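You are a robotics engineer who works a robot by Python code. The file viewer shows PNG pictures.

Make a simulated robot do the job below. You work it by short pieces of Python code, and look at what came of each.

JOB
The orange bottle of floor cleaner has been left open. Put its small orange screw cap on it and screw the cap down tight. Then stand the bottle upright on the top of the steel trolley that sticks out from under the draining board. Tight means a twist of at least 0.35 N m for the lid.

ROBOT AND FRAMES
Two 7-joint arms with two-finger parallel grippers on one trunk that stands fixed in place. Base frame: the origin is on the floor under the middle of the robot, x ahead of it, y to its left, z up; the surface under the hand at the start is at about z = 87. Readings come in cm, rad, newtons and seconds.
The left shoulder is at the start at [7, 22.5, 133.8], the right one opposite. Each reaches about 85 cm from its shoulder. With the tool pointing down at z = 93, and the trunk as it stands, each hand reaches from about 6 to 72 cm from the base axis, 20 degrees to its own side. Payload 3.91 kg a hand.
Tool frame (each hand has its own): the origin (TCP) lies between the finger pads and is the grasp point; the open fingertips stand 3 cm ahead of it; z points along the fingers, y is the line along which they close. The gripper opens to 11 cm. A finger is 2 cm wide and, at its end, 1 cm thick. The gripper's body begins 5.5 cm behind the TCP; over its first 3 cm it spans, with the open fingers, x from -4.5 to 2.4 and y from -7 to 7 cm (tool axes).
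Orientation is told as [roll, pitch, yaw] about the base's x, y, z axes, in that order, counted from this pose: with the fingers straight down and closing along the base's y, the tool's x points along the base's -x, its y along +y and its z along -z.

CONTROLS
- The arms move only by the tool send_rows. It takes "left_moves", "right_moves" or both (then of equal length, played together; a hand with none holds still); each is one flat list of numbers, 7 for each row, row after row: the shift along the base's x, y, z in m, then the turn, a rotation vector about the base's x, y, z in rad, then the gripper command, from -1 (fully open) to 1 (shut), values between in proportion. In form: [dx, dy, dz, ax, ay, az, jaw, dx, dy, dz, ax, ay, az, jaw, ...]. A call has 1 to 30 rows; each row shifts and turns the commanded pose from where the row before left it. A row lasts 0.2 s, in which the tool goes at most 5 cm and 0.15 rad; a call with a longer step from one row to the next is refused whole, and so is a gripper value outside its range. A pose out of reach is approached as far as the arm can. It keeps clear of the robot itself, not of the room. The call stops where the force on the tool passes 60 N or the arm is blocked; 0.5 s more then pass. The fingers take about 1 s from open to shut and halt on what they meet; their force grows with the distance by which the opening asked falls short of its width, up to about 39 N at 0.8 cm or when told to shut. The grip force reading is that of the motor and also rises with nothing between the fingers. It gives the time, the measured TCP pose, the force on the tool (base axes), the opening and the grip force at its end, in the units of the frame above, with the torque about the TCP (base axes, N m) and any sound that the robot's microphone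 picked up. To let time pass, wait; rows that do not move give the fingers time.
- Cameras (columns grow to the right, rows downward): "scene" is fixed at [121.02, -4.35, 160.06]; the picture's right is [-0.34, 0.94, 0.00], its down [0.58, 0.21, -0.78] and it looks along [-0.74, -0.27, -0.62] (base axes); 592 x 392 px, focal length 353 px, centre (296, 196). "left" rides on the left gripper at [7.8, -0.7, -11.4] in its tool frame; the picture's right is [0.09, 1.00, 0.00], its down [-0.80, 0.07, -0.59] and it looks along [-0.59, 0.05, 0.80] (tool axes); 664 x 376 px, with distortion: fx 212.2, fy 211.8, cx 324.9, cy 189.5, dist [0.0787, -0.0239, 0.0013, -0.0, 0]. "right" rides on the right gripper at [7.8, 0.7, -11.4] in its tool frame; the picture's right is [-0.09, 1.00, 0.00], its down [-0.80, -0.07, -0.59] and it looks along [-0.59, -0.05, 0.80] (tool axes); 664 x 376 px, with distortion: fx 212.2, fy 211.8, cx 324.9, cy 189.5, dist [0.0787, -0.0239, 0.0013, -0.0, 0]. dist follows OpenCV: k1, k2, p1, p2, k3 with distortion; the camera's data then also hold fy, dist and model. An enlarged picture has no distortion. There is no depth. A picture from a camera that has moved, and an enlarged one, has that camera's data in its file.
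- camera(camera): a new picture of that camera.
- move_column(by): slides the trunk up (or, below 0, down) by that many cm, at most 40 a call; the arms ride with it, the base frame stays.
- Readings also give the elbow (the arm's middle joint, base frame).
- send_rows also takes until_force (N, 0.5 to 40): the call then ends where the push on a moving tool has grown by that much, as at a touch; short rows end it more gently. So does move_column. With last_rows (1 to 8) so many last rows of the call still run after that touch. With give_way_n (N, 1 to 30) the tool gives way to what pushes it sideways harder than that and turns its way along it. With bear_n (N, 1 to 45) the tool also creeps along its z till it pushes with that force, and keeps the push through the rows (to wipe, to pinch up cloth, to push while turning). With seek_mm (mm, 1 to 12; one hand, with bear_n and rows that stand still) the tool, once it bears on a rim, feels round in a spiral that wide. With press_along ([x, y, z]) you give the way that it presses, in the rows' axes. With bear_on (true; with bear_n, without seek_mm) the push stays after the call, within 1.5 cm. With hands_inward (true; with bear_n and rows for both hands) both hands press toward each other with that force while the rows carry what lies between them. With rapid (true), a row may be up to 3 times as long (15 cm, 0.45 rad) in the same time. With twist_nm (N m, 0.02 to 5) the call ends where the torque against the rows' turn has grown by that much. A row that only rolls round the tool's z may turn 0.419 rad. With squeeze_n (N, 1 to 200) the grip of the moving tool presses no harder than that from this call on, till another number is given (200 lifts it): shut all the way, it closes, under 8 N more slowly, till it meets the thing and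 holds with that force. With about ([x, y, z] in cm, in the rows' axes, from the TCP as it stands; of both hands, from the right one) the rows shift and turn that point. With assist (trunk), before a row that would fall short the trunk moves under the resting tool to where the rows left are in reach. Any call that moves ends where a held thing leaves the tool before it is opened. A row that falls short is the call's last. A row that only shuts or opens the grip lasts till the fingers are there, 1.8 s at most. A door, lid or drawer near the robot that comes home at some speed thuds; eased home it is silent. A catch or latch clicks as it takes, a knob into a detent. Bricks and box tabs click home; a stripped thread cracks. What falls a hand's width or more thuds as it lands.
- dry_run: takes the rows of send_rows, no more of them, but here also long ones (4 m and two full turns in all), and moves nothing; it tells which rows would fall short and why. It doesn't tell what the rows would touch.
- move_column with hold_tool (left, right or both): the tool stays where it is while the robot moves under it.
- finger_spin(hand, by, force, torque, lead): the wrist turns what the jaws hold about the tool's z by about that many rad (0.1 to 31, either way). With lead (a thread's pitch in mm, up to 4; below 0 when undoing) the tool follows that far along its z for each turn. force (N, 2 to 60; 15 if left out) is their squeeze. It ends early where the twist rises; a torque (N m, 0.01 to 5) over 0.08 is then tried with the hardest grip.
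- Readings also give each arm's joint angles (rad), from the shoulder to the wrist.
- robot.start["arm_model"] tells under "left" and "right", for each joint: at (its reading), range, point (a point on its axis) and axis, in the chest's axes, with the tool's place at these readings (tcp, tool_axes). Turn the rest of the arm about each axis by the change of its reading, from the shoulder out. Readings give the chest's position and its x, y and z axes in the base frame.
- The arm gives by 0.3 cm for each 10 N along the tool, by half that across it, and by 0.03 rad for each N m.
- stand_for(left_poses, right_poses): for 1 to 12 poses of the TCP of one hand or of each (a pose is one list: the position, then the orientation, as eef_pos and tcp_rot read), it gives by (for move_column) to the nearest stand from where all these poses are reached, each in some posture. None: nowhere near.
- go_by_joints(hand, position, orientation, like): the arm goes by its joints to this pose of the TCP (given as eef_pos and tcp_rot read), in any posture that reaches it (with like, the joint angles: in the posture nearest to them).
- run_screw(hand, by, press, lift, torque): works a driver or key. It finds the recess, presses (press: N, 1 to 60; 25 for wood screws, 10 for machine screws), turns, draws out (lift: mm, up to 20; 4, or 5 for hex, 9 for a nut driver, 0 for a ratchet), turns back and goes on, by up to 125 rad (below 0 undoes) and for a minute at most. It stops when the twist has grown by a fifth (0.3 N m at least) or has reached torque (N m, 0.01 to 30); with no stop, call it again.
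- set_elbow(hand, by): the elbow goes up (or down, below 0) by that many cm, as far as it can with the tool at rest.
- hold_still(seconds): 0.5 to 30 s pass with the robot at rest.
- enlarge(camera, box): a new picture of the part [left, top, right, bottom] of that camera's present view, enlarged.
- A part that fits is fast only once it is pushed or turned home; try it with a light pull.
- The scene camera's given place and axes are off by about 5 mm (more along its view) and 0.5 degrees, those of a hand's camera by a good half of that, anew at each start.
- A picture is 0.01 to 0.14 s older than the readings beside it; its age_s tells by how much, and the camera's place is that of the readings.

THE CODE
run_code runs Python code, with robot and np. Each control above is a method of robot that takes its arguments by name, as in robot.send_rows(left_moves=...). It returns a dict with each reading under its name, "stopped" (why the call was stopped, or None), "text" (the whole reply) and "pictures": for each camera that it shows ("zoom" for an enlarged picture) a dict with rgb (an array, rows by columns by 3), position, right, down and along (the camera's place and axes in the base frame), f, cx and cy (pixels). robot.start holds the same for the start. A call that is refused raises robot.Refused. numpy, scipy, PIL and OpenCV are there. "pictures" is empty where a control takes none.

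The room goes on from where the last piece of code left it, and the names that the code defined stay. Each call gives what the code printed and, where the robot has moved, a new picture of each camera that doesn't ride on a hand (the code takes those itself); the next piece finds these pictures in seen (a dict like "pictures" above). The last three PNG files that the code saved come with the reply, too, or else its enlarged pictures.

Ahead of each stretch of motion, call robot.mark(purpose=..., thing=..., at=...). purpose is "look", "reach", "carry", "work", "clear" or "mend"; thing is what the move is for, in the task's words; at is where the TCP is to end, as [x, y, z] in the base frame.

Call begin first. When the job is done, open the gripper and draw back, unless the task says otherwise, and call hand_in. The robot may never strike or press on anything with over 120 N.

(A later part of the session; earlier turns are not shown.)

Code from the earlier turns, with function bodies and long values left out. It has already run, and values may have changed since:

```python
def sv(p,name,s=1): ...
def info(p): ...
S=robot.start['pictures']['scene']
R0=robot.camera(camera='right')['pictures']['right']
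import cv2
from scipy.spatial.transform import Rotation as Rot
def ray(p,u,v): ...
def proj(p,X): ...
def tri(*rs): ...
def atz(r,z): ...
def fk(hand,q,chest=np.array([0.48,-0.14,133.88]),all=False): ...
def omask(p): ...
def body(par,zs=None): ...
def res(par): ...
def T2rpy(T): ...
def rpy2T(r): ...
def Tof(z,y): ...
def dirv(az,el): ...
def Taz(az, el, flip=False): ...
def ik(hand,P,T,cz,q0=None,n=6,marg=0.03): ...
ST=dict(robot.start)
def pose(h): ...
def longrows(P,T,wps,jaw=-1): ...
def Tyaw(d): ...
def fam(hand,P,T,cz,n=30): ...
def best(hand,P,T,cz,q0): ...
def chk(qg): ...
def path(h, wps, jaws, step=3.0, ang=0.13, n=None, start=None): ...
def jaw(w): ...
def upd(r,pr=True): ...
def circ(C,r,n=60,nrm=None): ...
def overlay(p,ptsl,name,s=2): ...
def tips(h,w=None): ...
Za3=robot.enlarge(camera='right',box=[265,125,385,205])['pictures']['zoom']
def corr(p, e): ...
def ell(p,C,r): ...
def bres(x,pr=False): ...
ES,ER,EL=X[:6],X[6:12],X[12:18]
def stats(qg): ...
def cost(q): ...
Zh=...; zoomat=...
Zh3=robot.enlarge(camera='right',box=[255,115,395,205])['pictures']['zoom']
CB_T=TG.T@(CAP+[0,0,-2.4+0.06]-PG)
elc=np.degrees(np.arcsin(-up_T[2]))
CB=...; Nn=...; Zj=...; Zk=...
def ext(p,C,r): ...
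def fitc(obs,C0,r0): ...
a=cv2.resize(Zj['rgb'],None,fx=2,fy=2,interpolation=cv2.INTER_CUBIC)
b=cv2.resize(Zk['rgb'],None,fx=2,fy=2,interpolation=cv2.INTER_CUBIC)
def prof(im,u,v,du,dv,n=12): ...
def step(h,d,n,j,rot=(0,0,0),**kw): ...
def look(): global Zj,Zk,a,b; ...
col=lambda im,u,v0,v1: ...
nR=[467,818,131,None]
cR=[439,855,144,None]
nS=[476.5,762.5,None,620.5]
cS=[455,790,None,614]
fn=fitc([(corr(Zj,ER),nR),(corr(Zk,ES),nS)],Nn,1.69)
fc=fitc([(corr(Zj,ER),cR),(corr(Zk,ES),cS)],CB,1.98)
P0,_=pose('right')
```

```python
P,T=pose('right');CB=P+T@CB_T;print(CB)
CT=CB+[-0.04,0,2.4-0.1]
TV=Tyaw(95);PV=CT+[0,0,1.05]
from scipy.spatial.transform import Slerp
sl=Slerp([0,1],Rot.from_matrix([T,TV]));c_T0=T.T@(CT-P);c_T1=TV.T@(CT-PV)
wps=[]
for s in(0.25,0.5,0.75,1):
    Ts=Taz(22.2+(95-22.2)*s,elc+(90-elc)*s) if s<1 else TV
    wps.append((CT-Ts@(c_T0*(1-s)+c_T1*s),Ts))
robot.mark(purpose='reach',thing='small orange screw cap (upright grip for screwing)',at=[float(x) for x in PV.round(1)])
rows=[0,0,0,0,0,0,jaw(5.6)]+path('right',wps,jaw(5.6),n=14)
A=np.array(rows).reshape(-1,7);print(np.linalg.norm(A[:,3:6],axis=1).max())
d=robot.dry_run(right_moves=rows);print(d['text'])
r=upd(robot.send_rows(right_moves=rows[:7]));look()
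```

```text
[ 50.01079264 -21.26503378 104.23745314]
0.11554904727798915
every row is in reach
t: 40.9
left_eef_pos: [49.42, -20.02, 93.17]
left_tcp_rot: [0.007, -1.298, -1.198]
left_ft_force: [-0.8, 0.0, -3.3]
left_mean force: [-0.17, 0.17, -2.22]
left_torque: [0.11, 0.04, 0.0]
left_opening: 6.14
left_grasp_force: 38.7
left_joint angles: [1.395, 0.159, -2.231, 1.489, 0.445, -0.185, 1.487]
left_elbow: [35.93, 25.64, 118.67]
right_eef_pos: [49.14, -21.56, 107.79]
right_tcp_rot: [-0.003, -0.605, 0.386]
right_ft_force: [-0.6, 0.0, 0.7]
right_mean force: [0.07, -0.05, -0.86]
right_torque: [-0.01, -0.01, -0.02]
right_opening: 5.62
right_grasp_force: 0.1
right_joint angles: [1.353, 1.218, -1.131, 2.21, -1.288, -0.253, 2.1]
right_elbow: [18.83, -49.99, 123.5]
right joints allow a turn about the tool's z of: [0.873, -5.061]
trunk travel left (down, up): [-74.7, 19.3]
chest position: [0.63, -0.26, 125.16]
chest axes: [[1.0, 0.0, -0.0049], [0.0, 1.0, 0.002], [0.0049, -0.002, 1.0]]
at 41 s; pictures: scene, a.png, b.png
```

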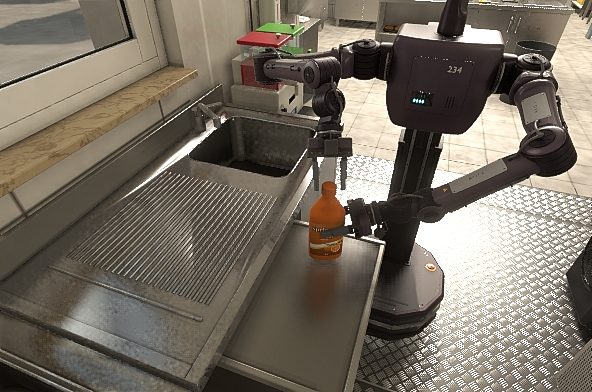

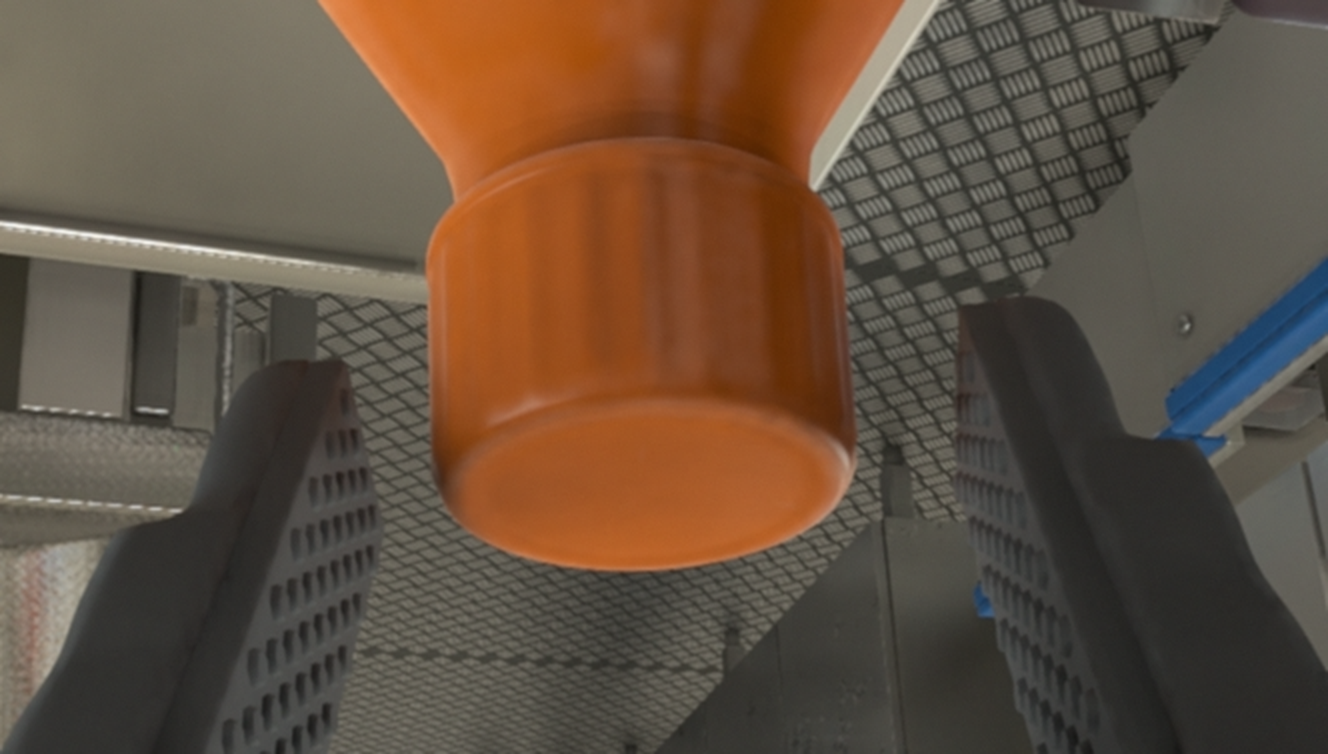

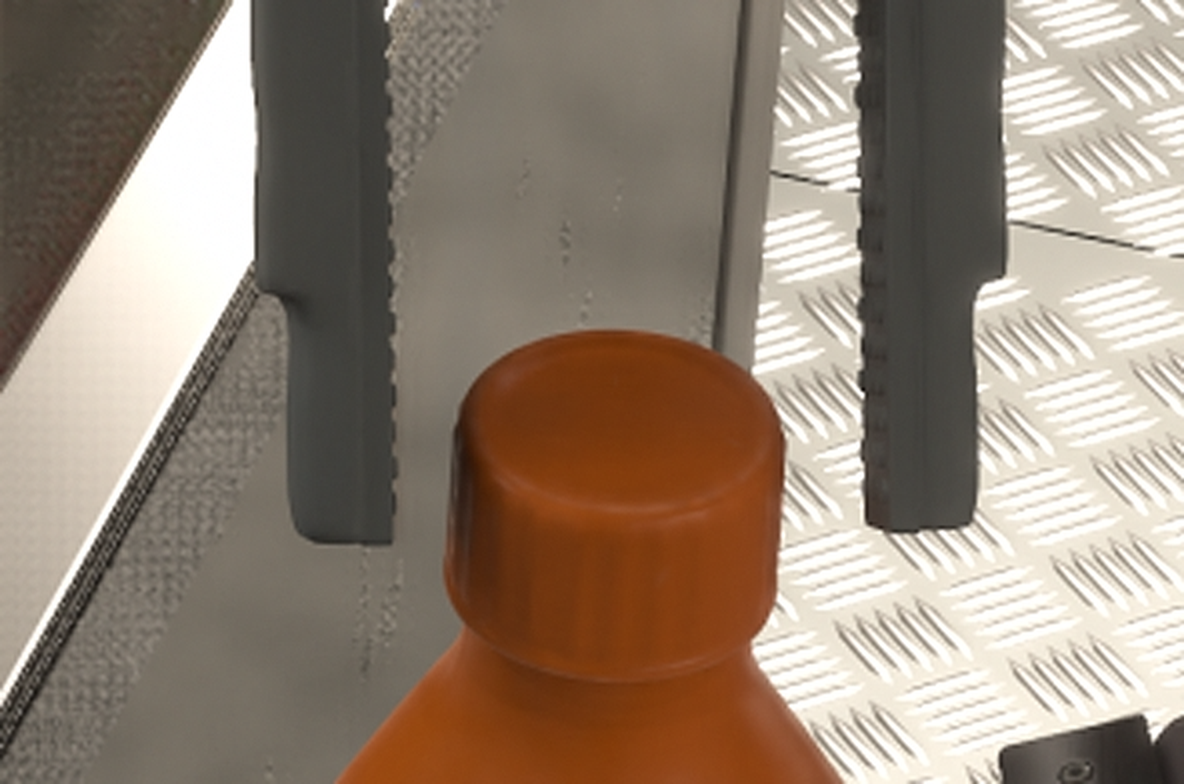

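```python
fc2=fitc([(corr(Zj,ER),[428,845,137,None]),(corr(Zk,ES),[444,779,None,682])],CB,1.98);print(fc2)
P,T=pose('right');CT=fc2[0][:3]+[0,0,2.4];PV=CT+[0,0,1.0];print(PV)
c_T0=T.T@(CT-P);c_T1=TV.T@(CT-PV);wps=[]
for s in(0.25,0.5,0.75,1):
    Ts=Taz(22.2+(95-22.2)*s,elc+(90-elc)*s) if s<1 else TV
    wps.append((CT-Ts@(c_T0*(1-s)+c_T1*s),Ts))
rows=path('right',wps,jaw(5.6),n=14)
r=upd(robot.send_rows(right_moves=rows))
look()
P,T=pose('right');m=[(circ(CT-[0,0,2.4],1.98),(0,0,255)),(circ(CT-[0,0,.15],1.9),(0,0,255)),(tips('right'),(255,0,0))]
overlay(corr(Zj,ER),m,'a.png');overlay(corr(Zk,ES),m,'b.png');print(T.T@(CT-P))
```

```text
(array([ 49.926, -21.274, 104.061,   1.982]), array([-0.4,  0.5,  0.1,  0.6, -0.7,  0.1,  0.2]))
[ 49.926 -21.274 107.461]
t: 44.2
left_eef_pos: [49.43, -20.0, 93.16]
left_tcp_rot: [0.008, -1.298, -1.198]
left_ft_force: [-0.3, -0.1, -2.9]
left_torque: [0.12, 0.06, 0.01]
left_opening: 6.14
left_grasp_force: 38.9
left_joint angles: [1.393, 0.159, -2.227, 1.491, 0.442, -0.185, 1.484]
left_elbow: [36.24, 25.84, 118.78]
right_eef_pos: [49.67, -21.07, 107.5]
right_tcp_rot: [0.0, -0.004, 1.661]
right_ft_force: [-0.3, 1.0, -0.2]
right_torque: [-0.01, 0.01, -0.01]
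right_opening: 5.62
right_grasp_force: 0.0
right_joint angles: [2.143, 0.702, -2.059, 1.745, -1.393, 0.401, 0.885]
right_elbow: [27.38, -40.49, 137.52]
right joints allow a turn about the tool's z of: [2.094, -4.014]
trunk travel left (down, up): [-74.7, 19.3]
chest position: [0.56, -0.17, 125.21]
chest axes: [[1.0, 0.0, -0.0054], [0.0, 1.0, 0.0014], [0.0054, -0.0014, 1.0]]
[ 0.23038564 -0.2365826   1.03808676]
at 44 s; pictures: scene, a.png, b.png
```

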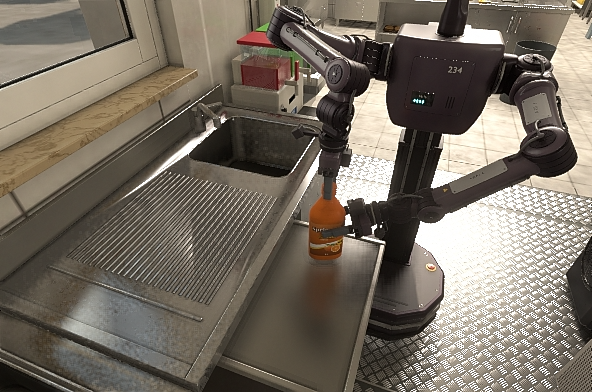

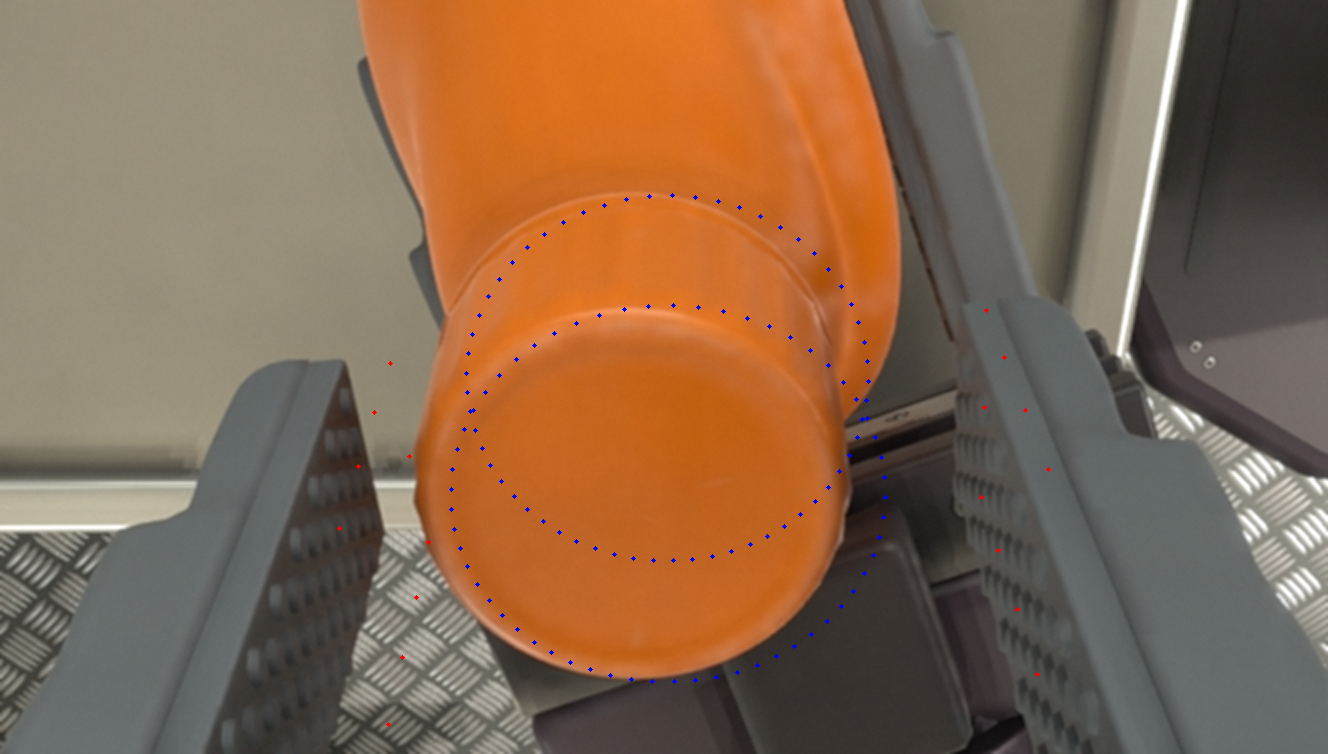

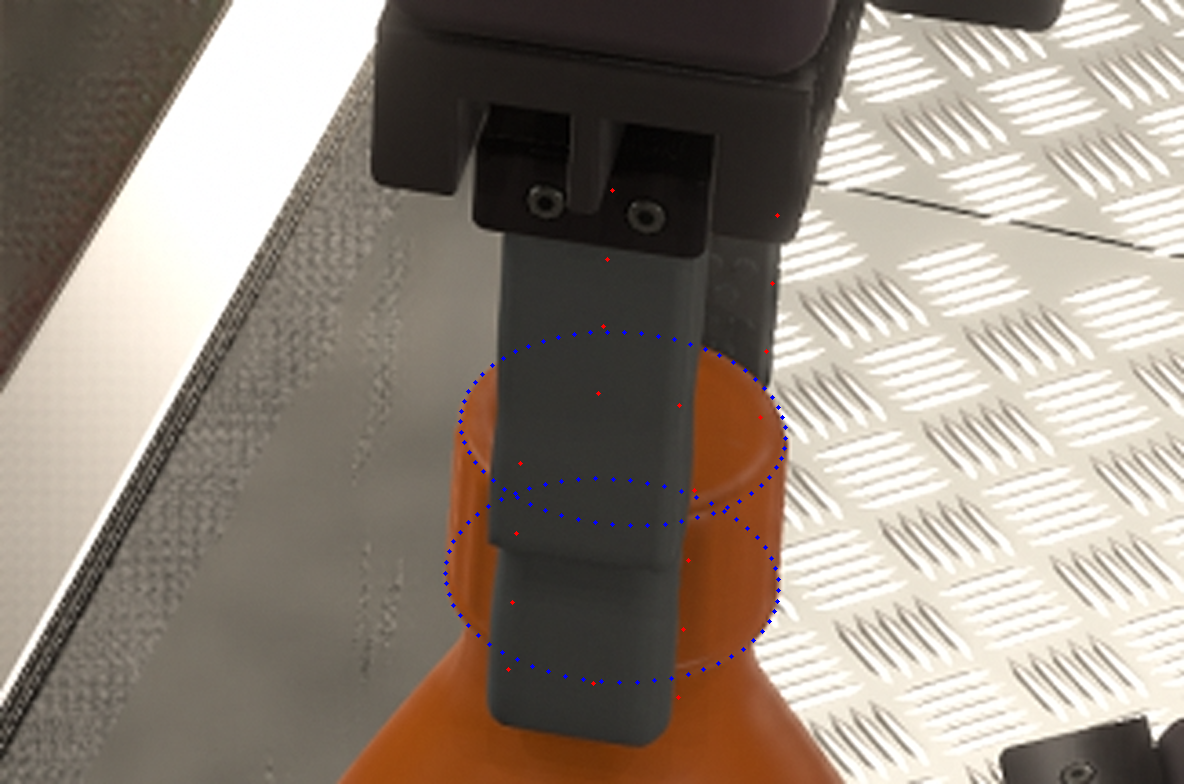

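```python
CAMT=np.array([7.8,0.7,-11.4])
def campose(p):
    A=np.c_[p['right'],p['down'],p['along']]
    A0=np.c_[R0['right'],R0['down'],R0['along']];T0=rpy2T(robot.start['right_tcp_rot']);P0=np.array(robot.start['right_eef_pos'])
    At=T0.T@A0;ct=T0.T@(np.array(R0['position'])-P0)
    T=A@At.T;return np.array(p['position'])-T@ct,T
for nm,p in(('Zh',Zh),('Zh3',Zh3),('Za3',Za3),('Zj',Zj)):
    Pc,Tc=campose(p);print(nm,Pc.round(2),T2rpy(Tc).round(3))
look();Pc,Tc=campose(Zj);print(Pc.round(2),T2rpy(Tc).round(3),ST['right_eef_pos'])
ft=fitc([(corr(Zj,ER),[415,850,None,679]),(corr(Zk,ES),[457,787,None,None])],CT-[0,0,0.15],1.9);print(ft)
print('cap top in tool',Tc.T@(ft[0][:3]-Pc))
tp=np.array([Pc+Tc@np.array([x,k*2.9,3]) for k in(-1,1) for x in(-1,1)])
m=[(circ(ft[0][:3]-[0,0,2.25],1.98),(0,0,255)),(circ(ft[0][:3],1.9),(0,0,255)),(tp,(255,0,0))]
overlay(corr(Zj,ER),m,'a.png');overlay(corr(Zk,ES),m,'b.png')
```

```text
Zh [ 69.66 -50.71  94.73] [-0.005 -0.609 -0.414]
Zh3 [ 72.07 -51.74  90.51] [ 0.003 -0.609 -0.424]
Za3 [ 49.34 -45.76 112.15] [0.003 0.002 0.   ]
Zj [ 50.15 -21.09 107.4 ] [-0.002 -0.004  1.66 ]
[ 50.15 -21.09 107.4 ] [-0.002 -0.004  1.66 ] [49.67, -21.07, 107.5]
(array([ 50.237, -21.188, 106.133,   1.922]), array([ 0.8, -0.7,  0.4,  0.2, -0.7,  2.2]))
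cap top in tool [ 0.10958529 -0.07195082  1.26794267]
at 44 s; pictures: a.png, b.png
```

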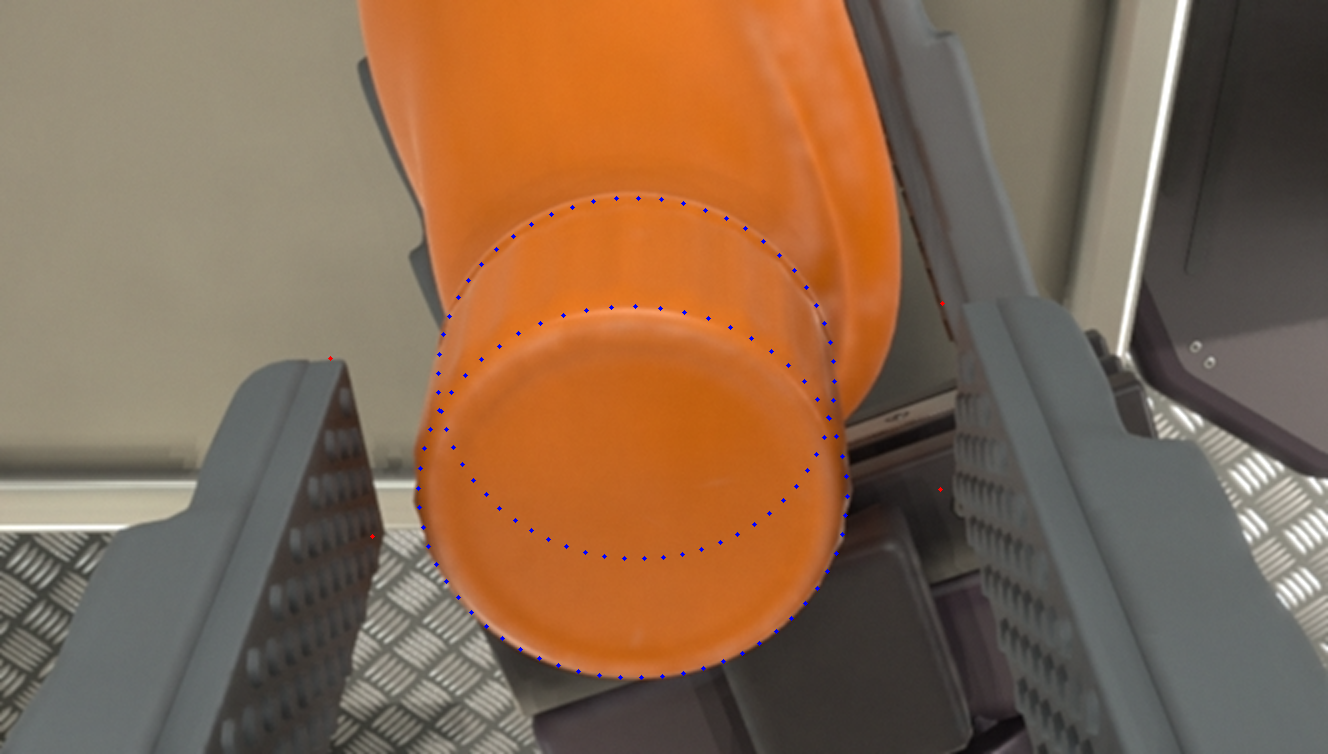

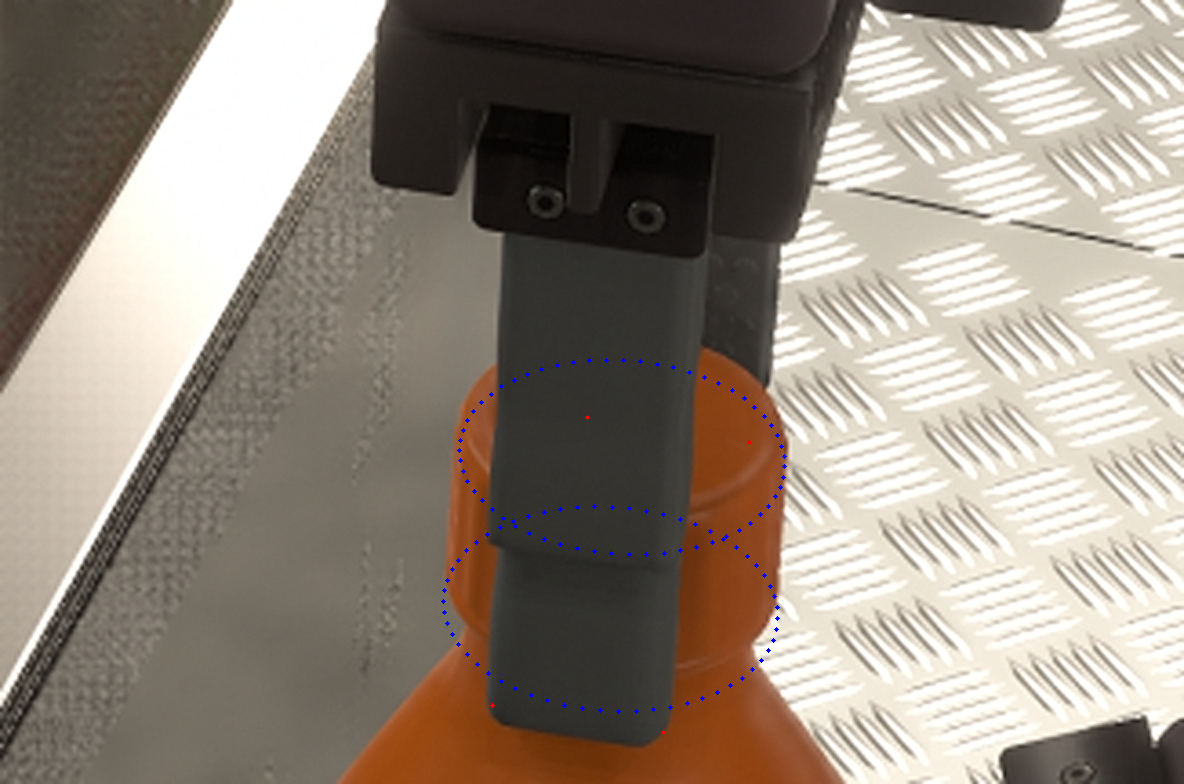

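```python
r=step('right',[0.25,-0.16,0.0],3,jaw(4.7))
look()
```

```text
t: 45.5
left_eef_pos: [49.4, -20.01, 93.18]
left_tcp_rot: [0.007, -1.298, -1.196]
left_ft_force: [-0.3, -0.6, -3.2]
left_torque: [0.1, 0.04, 0.04]
left_opening: 6.14
left_grasp_force: 38.7
left_joint angles: [1.393, 0.161, -2.225, 1.492, 0.442, -0.185, 1.484]
left_elbow: [36.24, 25.84, 118.78]
right_eef_pos: [50.01, -21.29, 107.62]
right_tcp_rot: [0.001, -0.007, 1.662]
right_ft_force: [-0.1, -0.2, 0.7]
right_torque: [-0.01, 0.02, -0.02]
right_opening: 4.75
right_grasp_force: 0.1
right_joint angles: [2.217, 0.668, -2.166, 1.751, -1.314, 0.454, 0.901]
right_elbow: [27.48, -39.67, 139.31]
right joints allow a turn about the tool's z of: [2.094, -4.014]
trunk travel left (down, up): [-74.7, 19.3]
chest position: [0.55, -0.17, 125.19]
chest axes: [[1.0, 0.0, -0.0053], [0.0, 1.0, 0.0014], [0.0053, -0.0014, 1.0]]
at 45 s; pictures: scene, a.png, b.png
```

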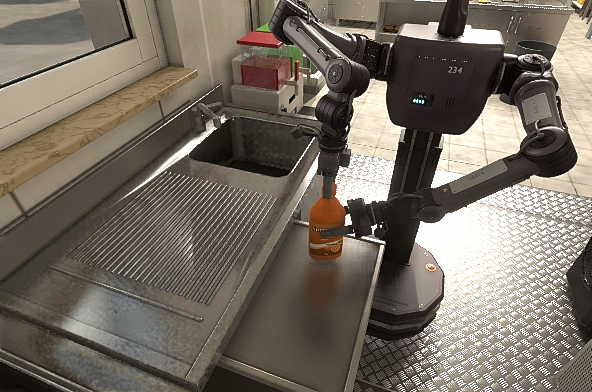

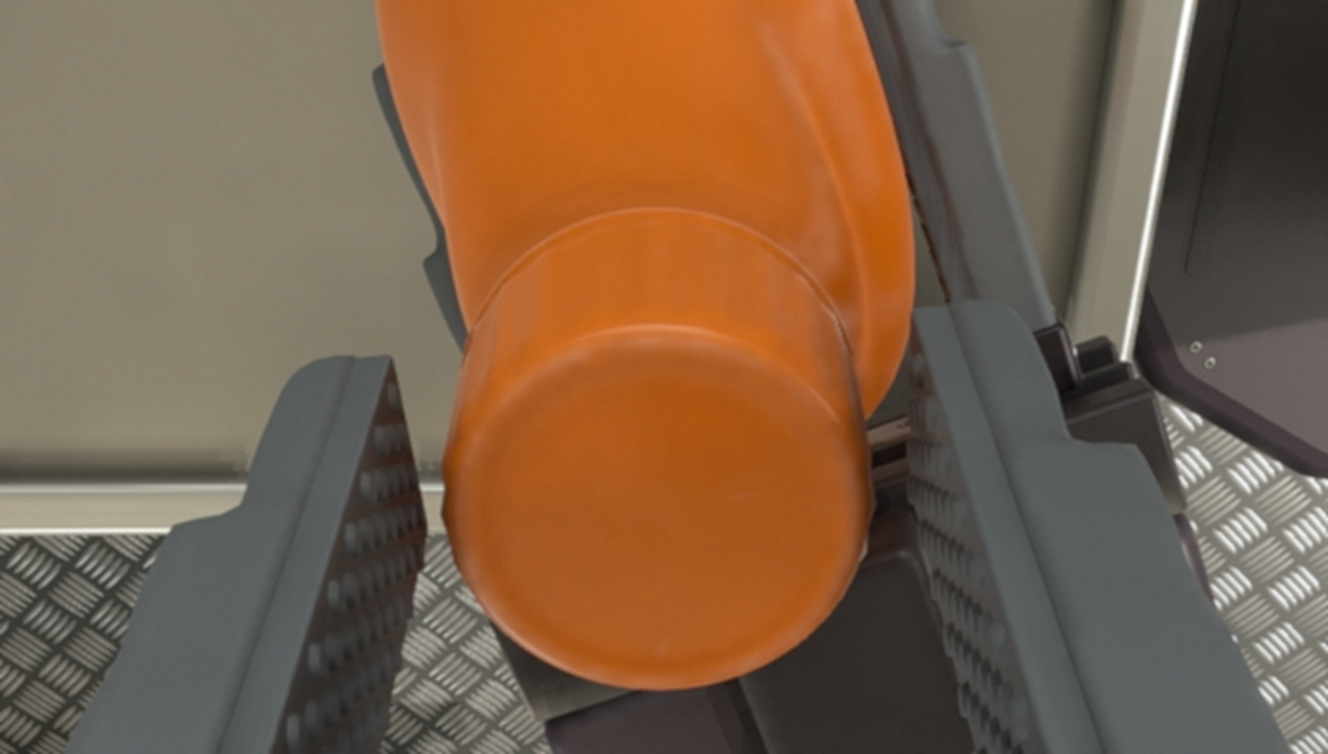

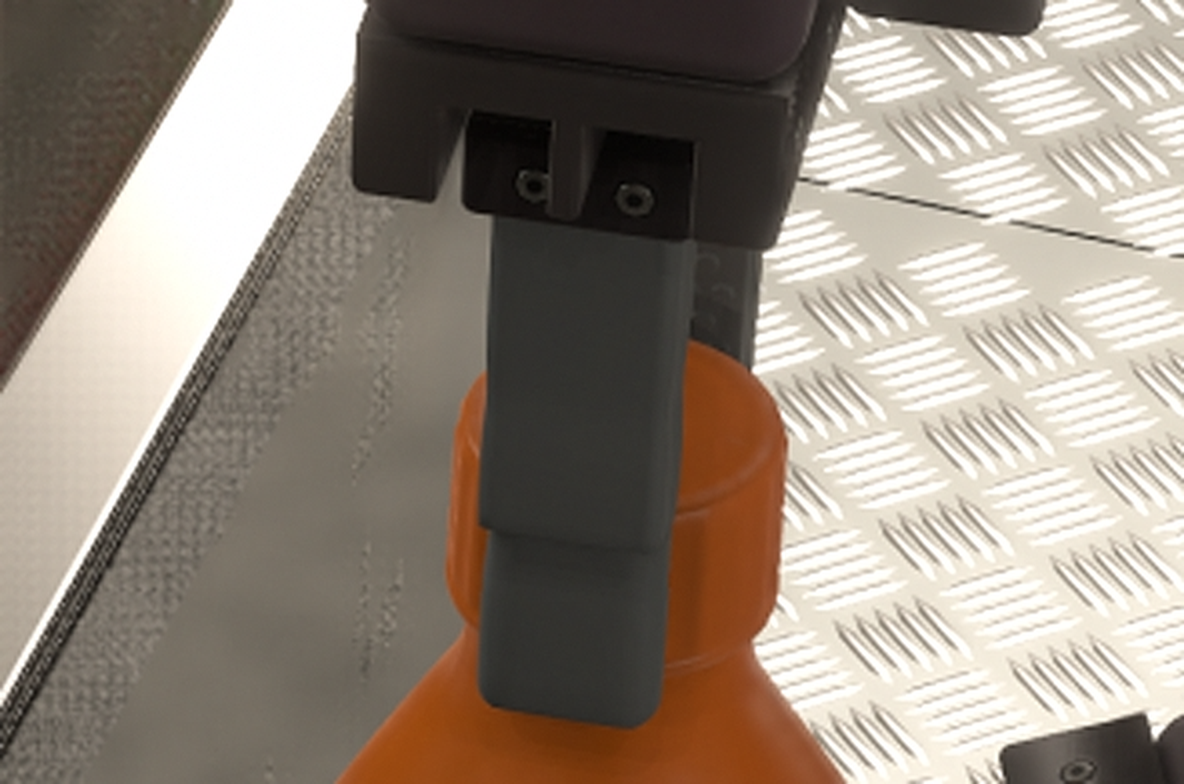

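```python
Pb,_=pose('right');PLb,TLb=pose('left')
robot.mark(purpose='work',thing='small orange screw cap (screw it down tight)',at=[float(Pb[0]),float(Pb[1]),float(Pb[2]-0.4)])
r=upd(robot.finger_spin(hand='right',by=10.0,force=20,torque=0.55,lead=3.0))
look();Zg2=robot.enlarge(camera='scene',box=[280,150,410,280])['pictures']['zoom'];sv(Zg2,'c.png',2)
```

```text
t: 71.0
left_eef_pos: [49.42, -20.01, 93.16]
left_tcp_rot: [0.007, -1.298, -1.196]
left_ft_force: [0.2, 0.4, -2.3]
left_mean force: [-0.51, -0.3, -3.17]
left_torque: [0.13, 0.04, 0.03]
left_opening: 6.14
left_grasp_force: 38.8
left_joint angles: [1.393, 0.161, -2.225, 1.492, 0.442, -0.185, 1.484]
left_elbow: [36.24, 25.84, 118.78]
right_eef_pos: [49.92, -21.24, 107.31]
right_tcp_rot: [0.01, 0.005, 1.007]
right_ft_force: [0.1, -0.4, 0.7]
right_mean force: [0.54, 0.32, 0.11]
right_torque: [-0.02, 0.0, -0.01]
right_opening: 5.87
right_grasp_force: 0.0
right_joint angles: [2.063, 0.712, -1.963, 1.71, -1.466, 0.358, 1.506]
right_elbow: [28.33, -40.73, 135.72]
trunk travel left (down, up): [-74.7, 19.3]
chest position: [0.57, -0.19, 125.19]
chest axes: [[1.0, 0.0, -0.0055], [0.0, 1.0, 0.0015], [0.0055, -0.0015, 1.0]]
fingers rolled: 4.032
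strokes: 4
stopped: the twist at the wrist rose to the torque asked for
at 71 s; pictures: scene, a.png, b.png, c.png
```

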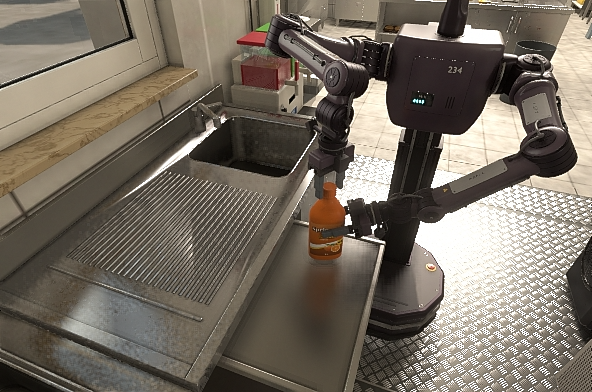

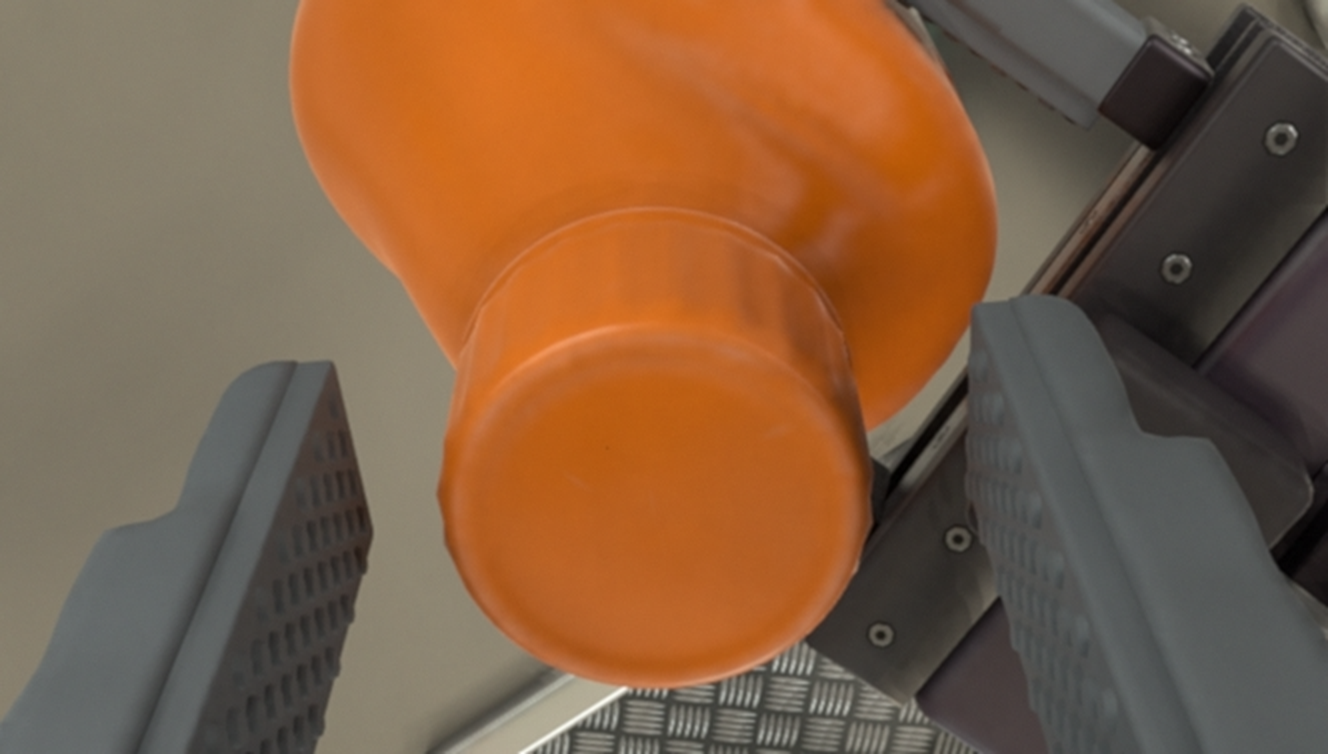

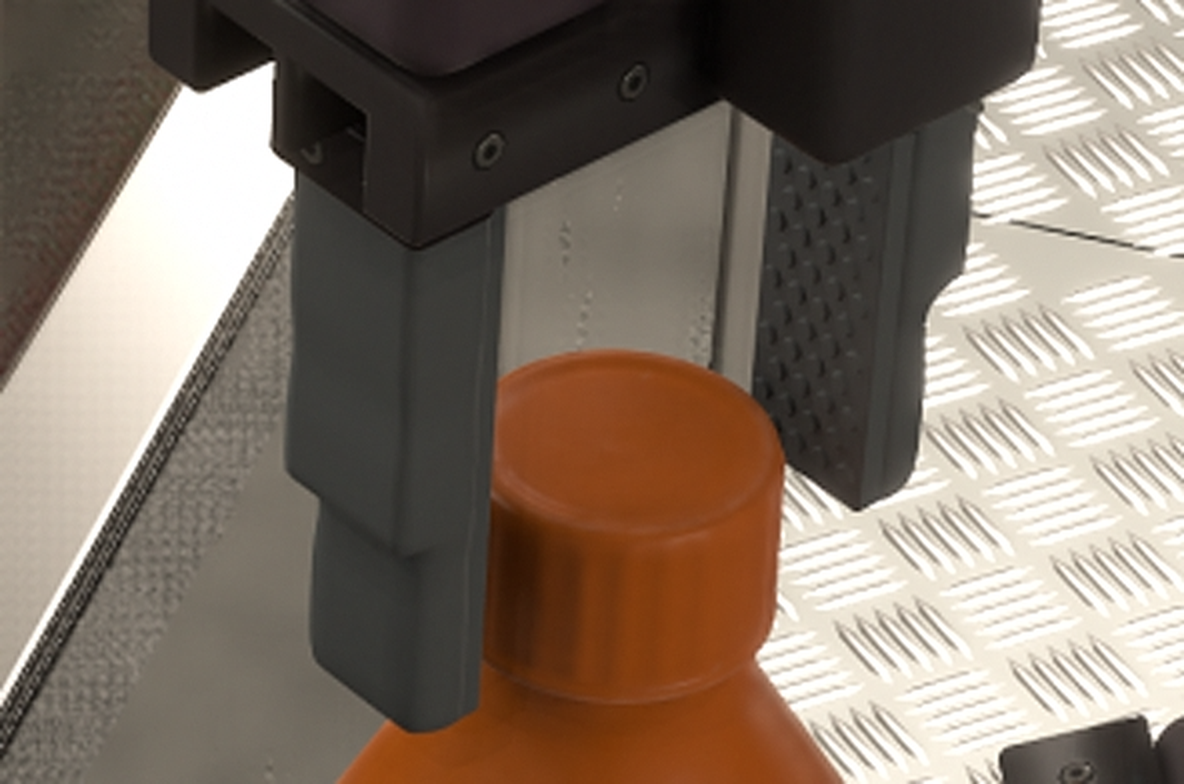

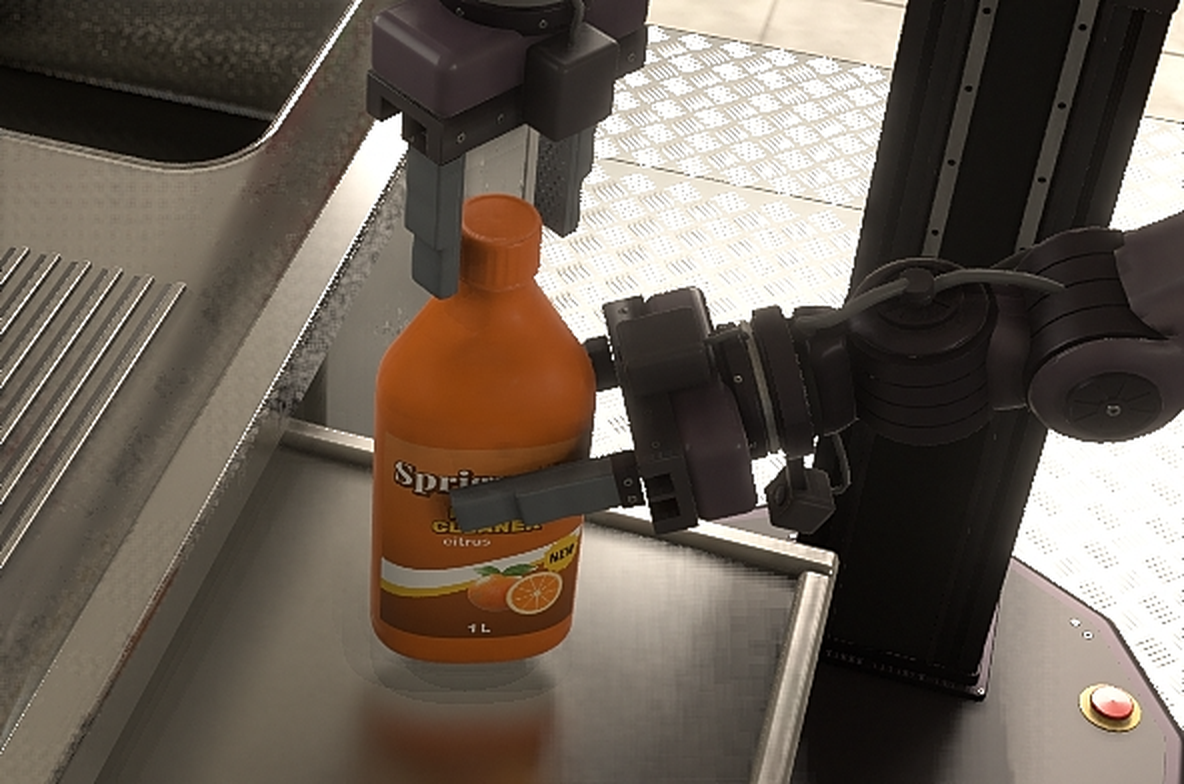

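```python
P,T=pose('right')
robot.mark(purpose='clear',thing='small orange screw cap',at=[47.0,-33.0,116.0])
rm=path('right',[(P+[0,0,4.0],T),([47,-33,115],Taz(45,75))],jaw(8),n=10)
d=robot.dry_run(right_moves=rm);print(d['text'])
if 'every row' in d['text']:
    r=upd(robot.send_rows(right_moves=rm))
    Zm=zoomat('scene',S,[49.9,-21.2,104.5],54,36);sv(Zm,'a.png',2)
    PL,_=pose('left')
    robot.mark(purpose='carry',thing='orange bottle of floor cleaner, onto the trolley top',at=[float(PL[0]),float(PL[1]),float(PL[2]-1.7)])
    r=step('left',[0,0,-4.0],16,1.0,until_force=6)
    print(pose('left')[0]-PL)
    Zg3=robot.enlarge(camera='scene',box=[280,160,410,290])['pictures']['zoom'];sv(Zg3,'c.png',2)
```

```text
every row is in reach
t: 73.5
left_eef_pos: [49.43, -20.04, 93.18]
left_tcp_rot: [0.007, -1.298, -1.196]
left_ft_force: [0.0, -1.0, -2.2]
left_torque: [0.1, 0.06, -0.03]
left_opening: 6.14
left_grasp_force: 39.0
left_joint angles: [1.412, 0.169, -2.218, 1.513, 0.429, -0.192, 1.491]
left_elbow: [36.41, 26.17, 118.38]
right_eef_pos: [47.13, -33.06, 114.98]
right_tcp_rot: [-0.006, -0.264, 0.788]
right_ft_force: [0.2, 0.1, -0.2]
right_torque: [-0.03, 0.02, 0.01]
right_opening: 7.96
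right_grasp_force: 0.1
right_joint angles: [2.609, 1.138, -2.304, 1.862, -1.421, 0.468, 1.45]
right_elbow: [15.15, -49.5, 135.5]
right joints allow a turn about the tool's z of: [1.571, -4.363]
trunk travel left (down, up): [-73.9, 20.1]
chest position: [0.56, -0.36, 124.22]
chest axes: [[1.0, 0.0001, -0.0049], [-0.0001, 1.0, 0.0022], [0.0049, -0.0022, 1.0]]
t: 76.3
left_eef_pos: [49.53, -20.07, 91.33]
left_tcp_rot: [0.003, -1.305, -1.194]
left_ft_force: [-1.6, 1.1, -0.4]
left_torque: [-0.08, -0.01, -0.01]
left_opening: 6.14
left_grasp_force: 39.3
left_joint angles: [1.311, 0.176, -2.166, 1.447, 0.422, -0.14, 1.415]
left_elbow: [35.5, 25.88, 116.11]
right_eef_pos: [47.1, -33.02, 114.95]
right_tcp_rot: [-0.006, -0.263, 0.788]
right_ft_force: [-0.1, 0.1, 0.4]
right_torque: [-0.02, 0.01, -0.02]
right_opening: 7.96
right_grasp_force: 0.0
right_joint angles: [2.602, 1.14, -2.307, 1.862, -1.414, 0.463, 1.45]
right_elbow: [15.46, -49.29, 136.03]
left joints allow a turn about the tool's z of: [4.712, -2.967]
trunk travel left (down, up): [-74.2, 19.8]
chest position: [0.42, -0.19, 124.65]
chest axes: [[1.0, 0.0, -0.0038], [0.0, 1.0, 0.0016], [0.0038, -0.0016, 1.0]]
stopped in row 12 (left hand): the force on the tool changed by as much as was asked; the commanded pose now lies on the row's line, as far along as the tool got
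[ 0.1  -0.03 -1.85]
at 76 s; pictures: scene, a.png, c.png
```

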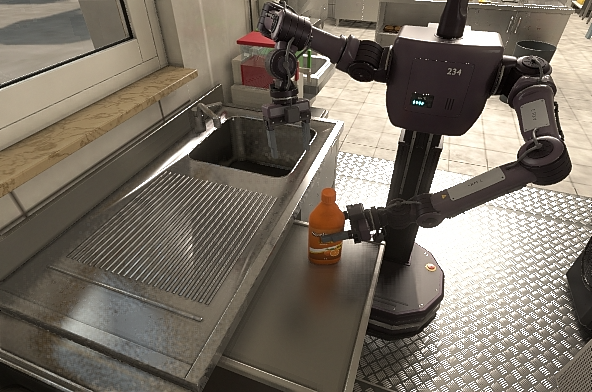

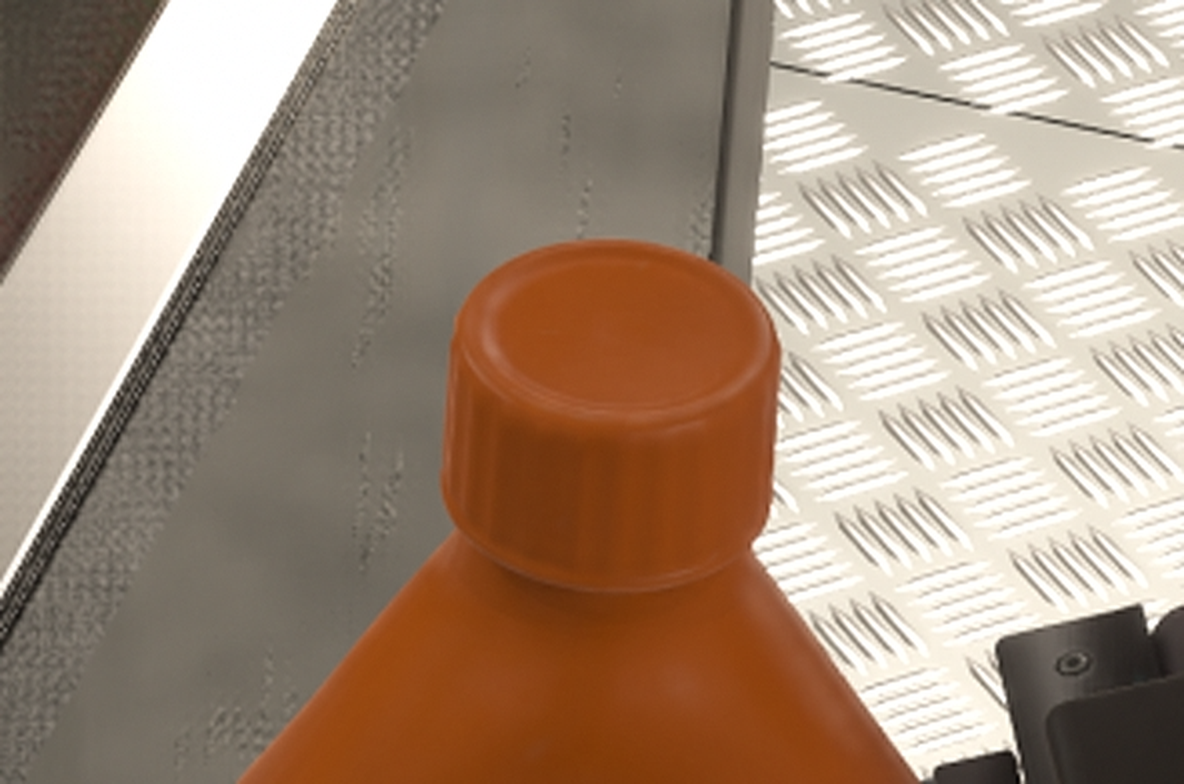

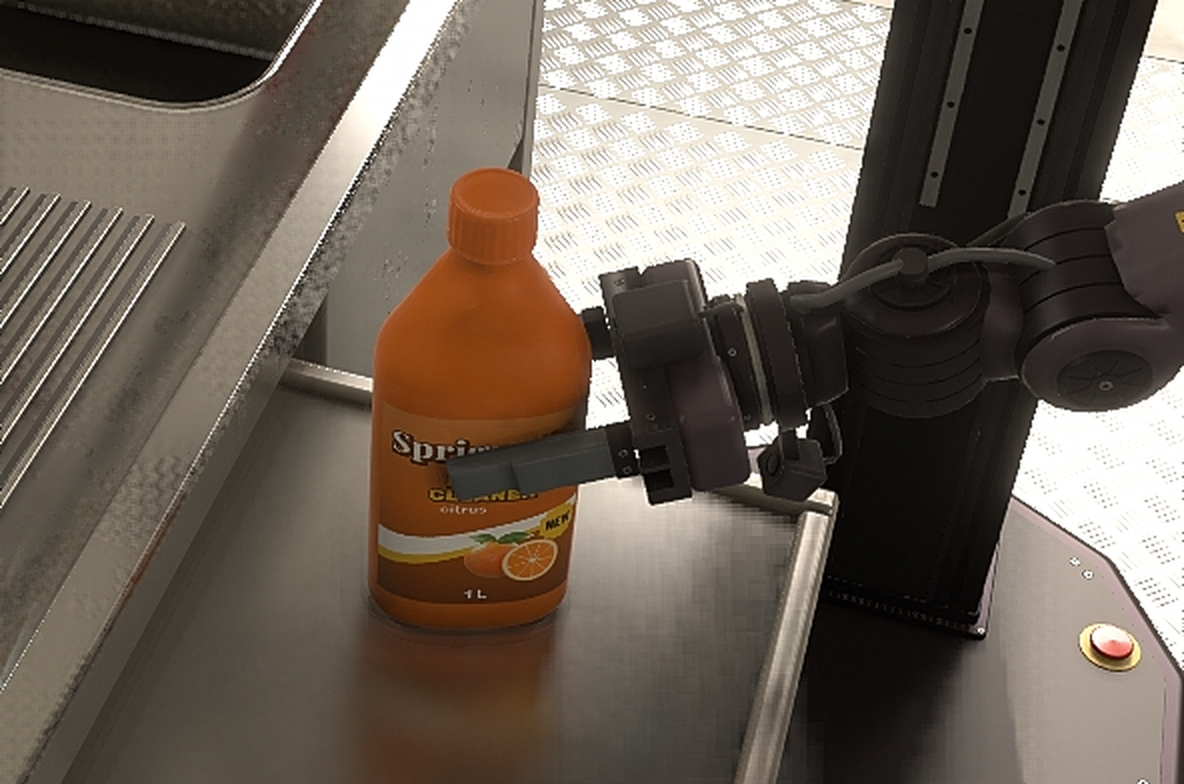

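```python
PL,TLm=pose('left')
E=PL-TLm[:,2]*14+[0,0,5]
robot.mark(purpose='clear',thing='orange bottle of floor cleaner',at=[float(x) for x in E.round(1)])
rows=[0,0,0,0,0,0,-1.0]+path('left',[(PL-TLm[:,2]*8+[0,0,1],TLm),(E,TLm)],-1.0,n=10)
d=robot.dry_run(left_moves=rows);print(d['text'])
r=upd(robot.send_rows(left_moves=rows[:7]))
if 'every row' in d['text'] and r['left_opening']>10 and not r['stopped']:
    r=upd(robot.send_rows(left_moves=rows[7:]))
Zg4=robot.enlarge(camera='scene',box=[260,160,410,290])['pictures']['zoom'];sv(Zg4,'c.png',2)
L5=robot.camera(camera='left')['pictures']['left'];sv(L5,'a.png',2)
R7=robot.camera(camera='right')['pictures']['right'];sv(R7,'b.png',2)
```

```text
every row is in reach
t: 77.5
left_eef_pos: [49.52, -19.97, 91.26]
left_tcp_rot: [-0.002, -1.306, -1.19]
left_ft_force: [-0.5, 0.2, 0.4]
left_mean force: [-0.57, -0.21, -0.23]
left_torque: [-0.01, 0.0, 0.03]
left_opening: 10.95
left_grasp_force: 0.2
left_joint angles: [1.307, 0.178, -2.166, 1.447, 0.422, -0.138, 1.414]
left_elbow: [35.6, 26.08, 115.88]
right_eef_pos: [47.11, -33.02, 114.95]
right_tcp_rot: [-0.006, -0.263, 0.788]
right_ft_force: [0.0, 0.4, 0.3]
right_mean force: [0.17, 0.22, -0.25]
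right_torque: [-0.02, -0.01, 0.02]
right_opening: 7.96
right_grasp_force: 0.1
right_joint angles: [2.602, 1.14, -2.306, 1.864, -1.414, 0.461, 1.45]
right_elbow: [15.46, -49.29, 136.03]
left joints allow a turn about the tool's z of: [4.712, -2.967]
trunk travel left (down, up): [-74.2, 19.8]
chest position: [0.45, -0.22, 124.66]
chest axes: [[1.0, 0.0001, -0.0039], [-0.0001, 1.0, 0.0018], [0.0039, -0.0018, 1.0]]
t: 79.9
left_eef_pos: [44.49, -7.26, 100.11]
left_tcp_rot: [-0.002, -1.306, -1.19]
left_ft_force: [-0.4, -0.2, -0.4]
left_torque: [-0.02, -0.03, 0.0]
left_opening: 10.95
left_grasp_force: 0.0
left_joint angles: [1.484, 0.709, -2.147, 2.035, 0.323, -0.141, 1.264]
left_elbow: [30.84, 40.44, 121.63]
right_eef_pos: [47.09, -33.01, 114.95]
right_tcp_rot: [-0.006, -0.263, 0.788]
right_ft_force: [0.0, -0.9, 0.0]
right_torque: [-0.02, 0.0, 0.0]
right_opening: 7.96
right_grasp_force: 0.1
right_joint angles: [2.599, 1.143, -2.309, 1.862, -1.41, 0.459, 1.449]
right_elbow: [15.39, -49.01, 135.79]
left joints allow a turn about the tool's z of: [4.363, -1.92]
trunk travel left (down, up): [-74.2, 19.8]
chest position: [0.54, 0.0, 124.7]
chest axes: [[1.0, 0.0, -0.0035], [0.0, 1.0, 0.0009], [0.0035, -0.0009, 1.0]]
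at 80 s; pictures: scene, c.png, a.png, b.png
```

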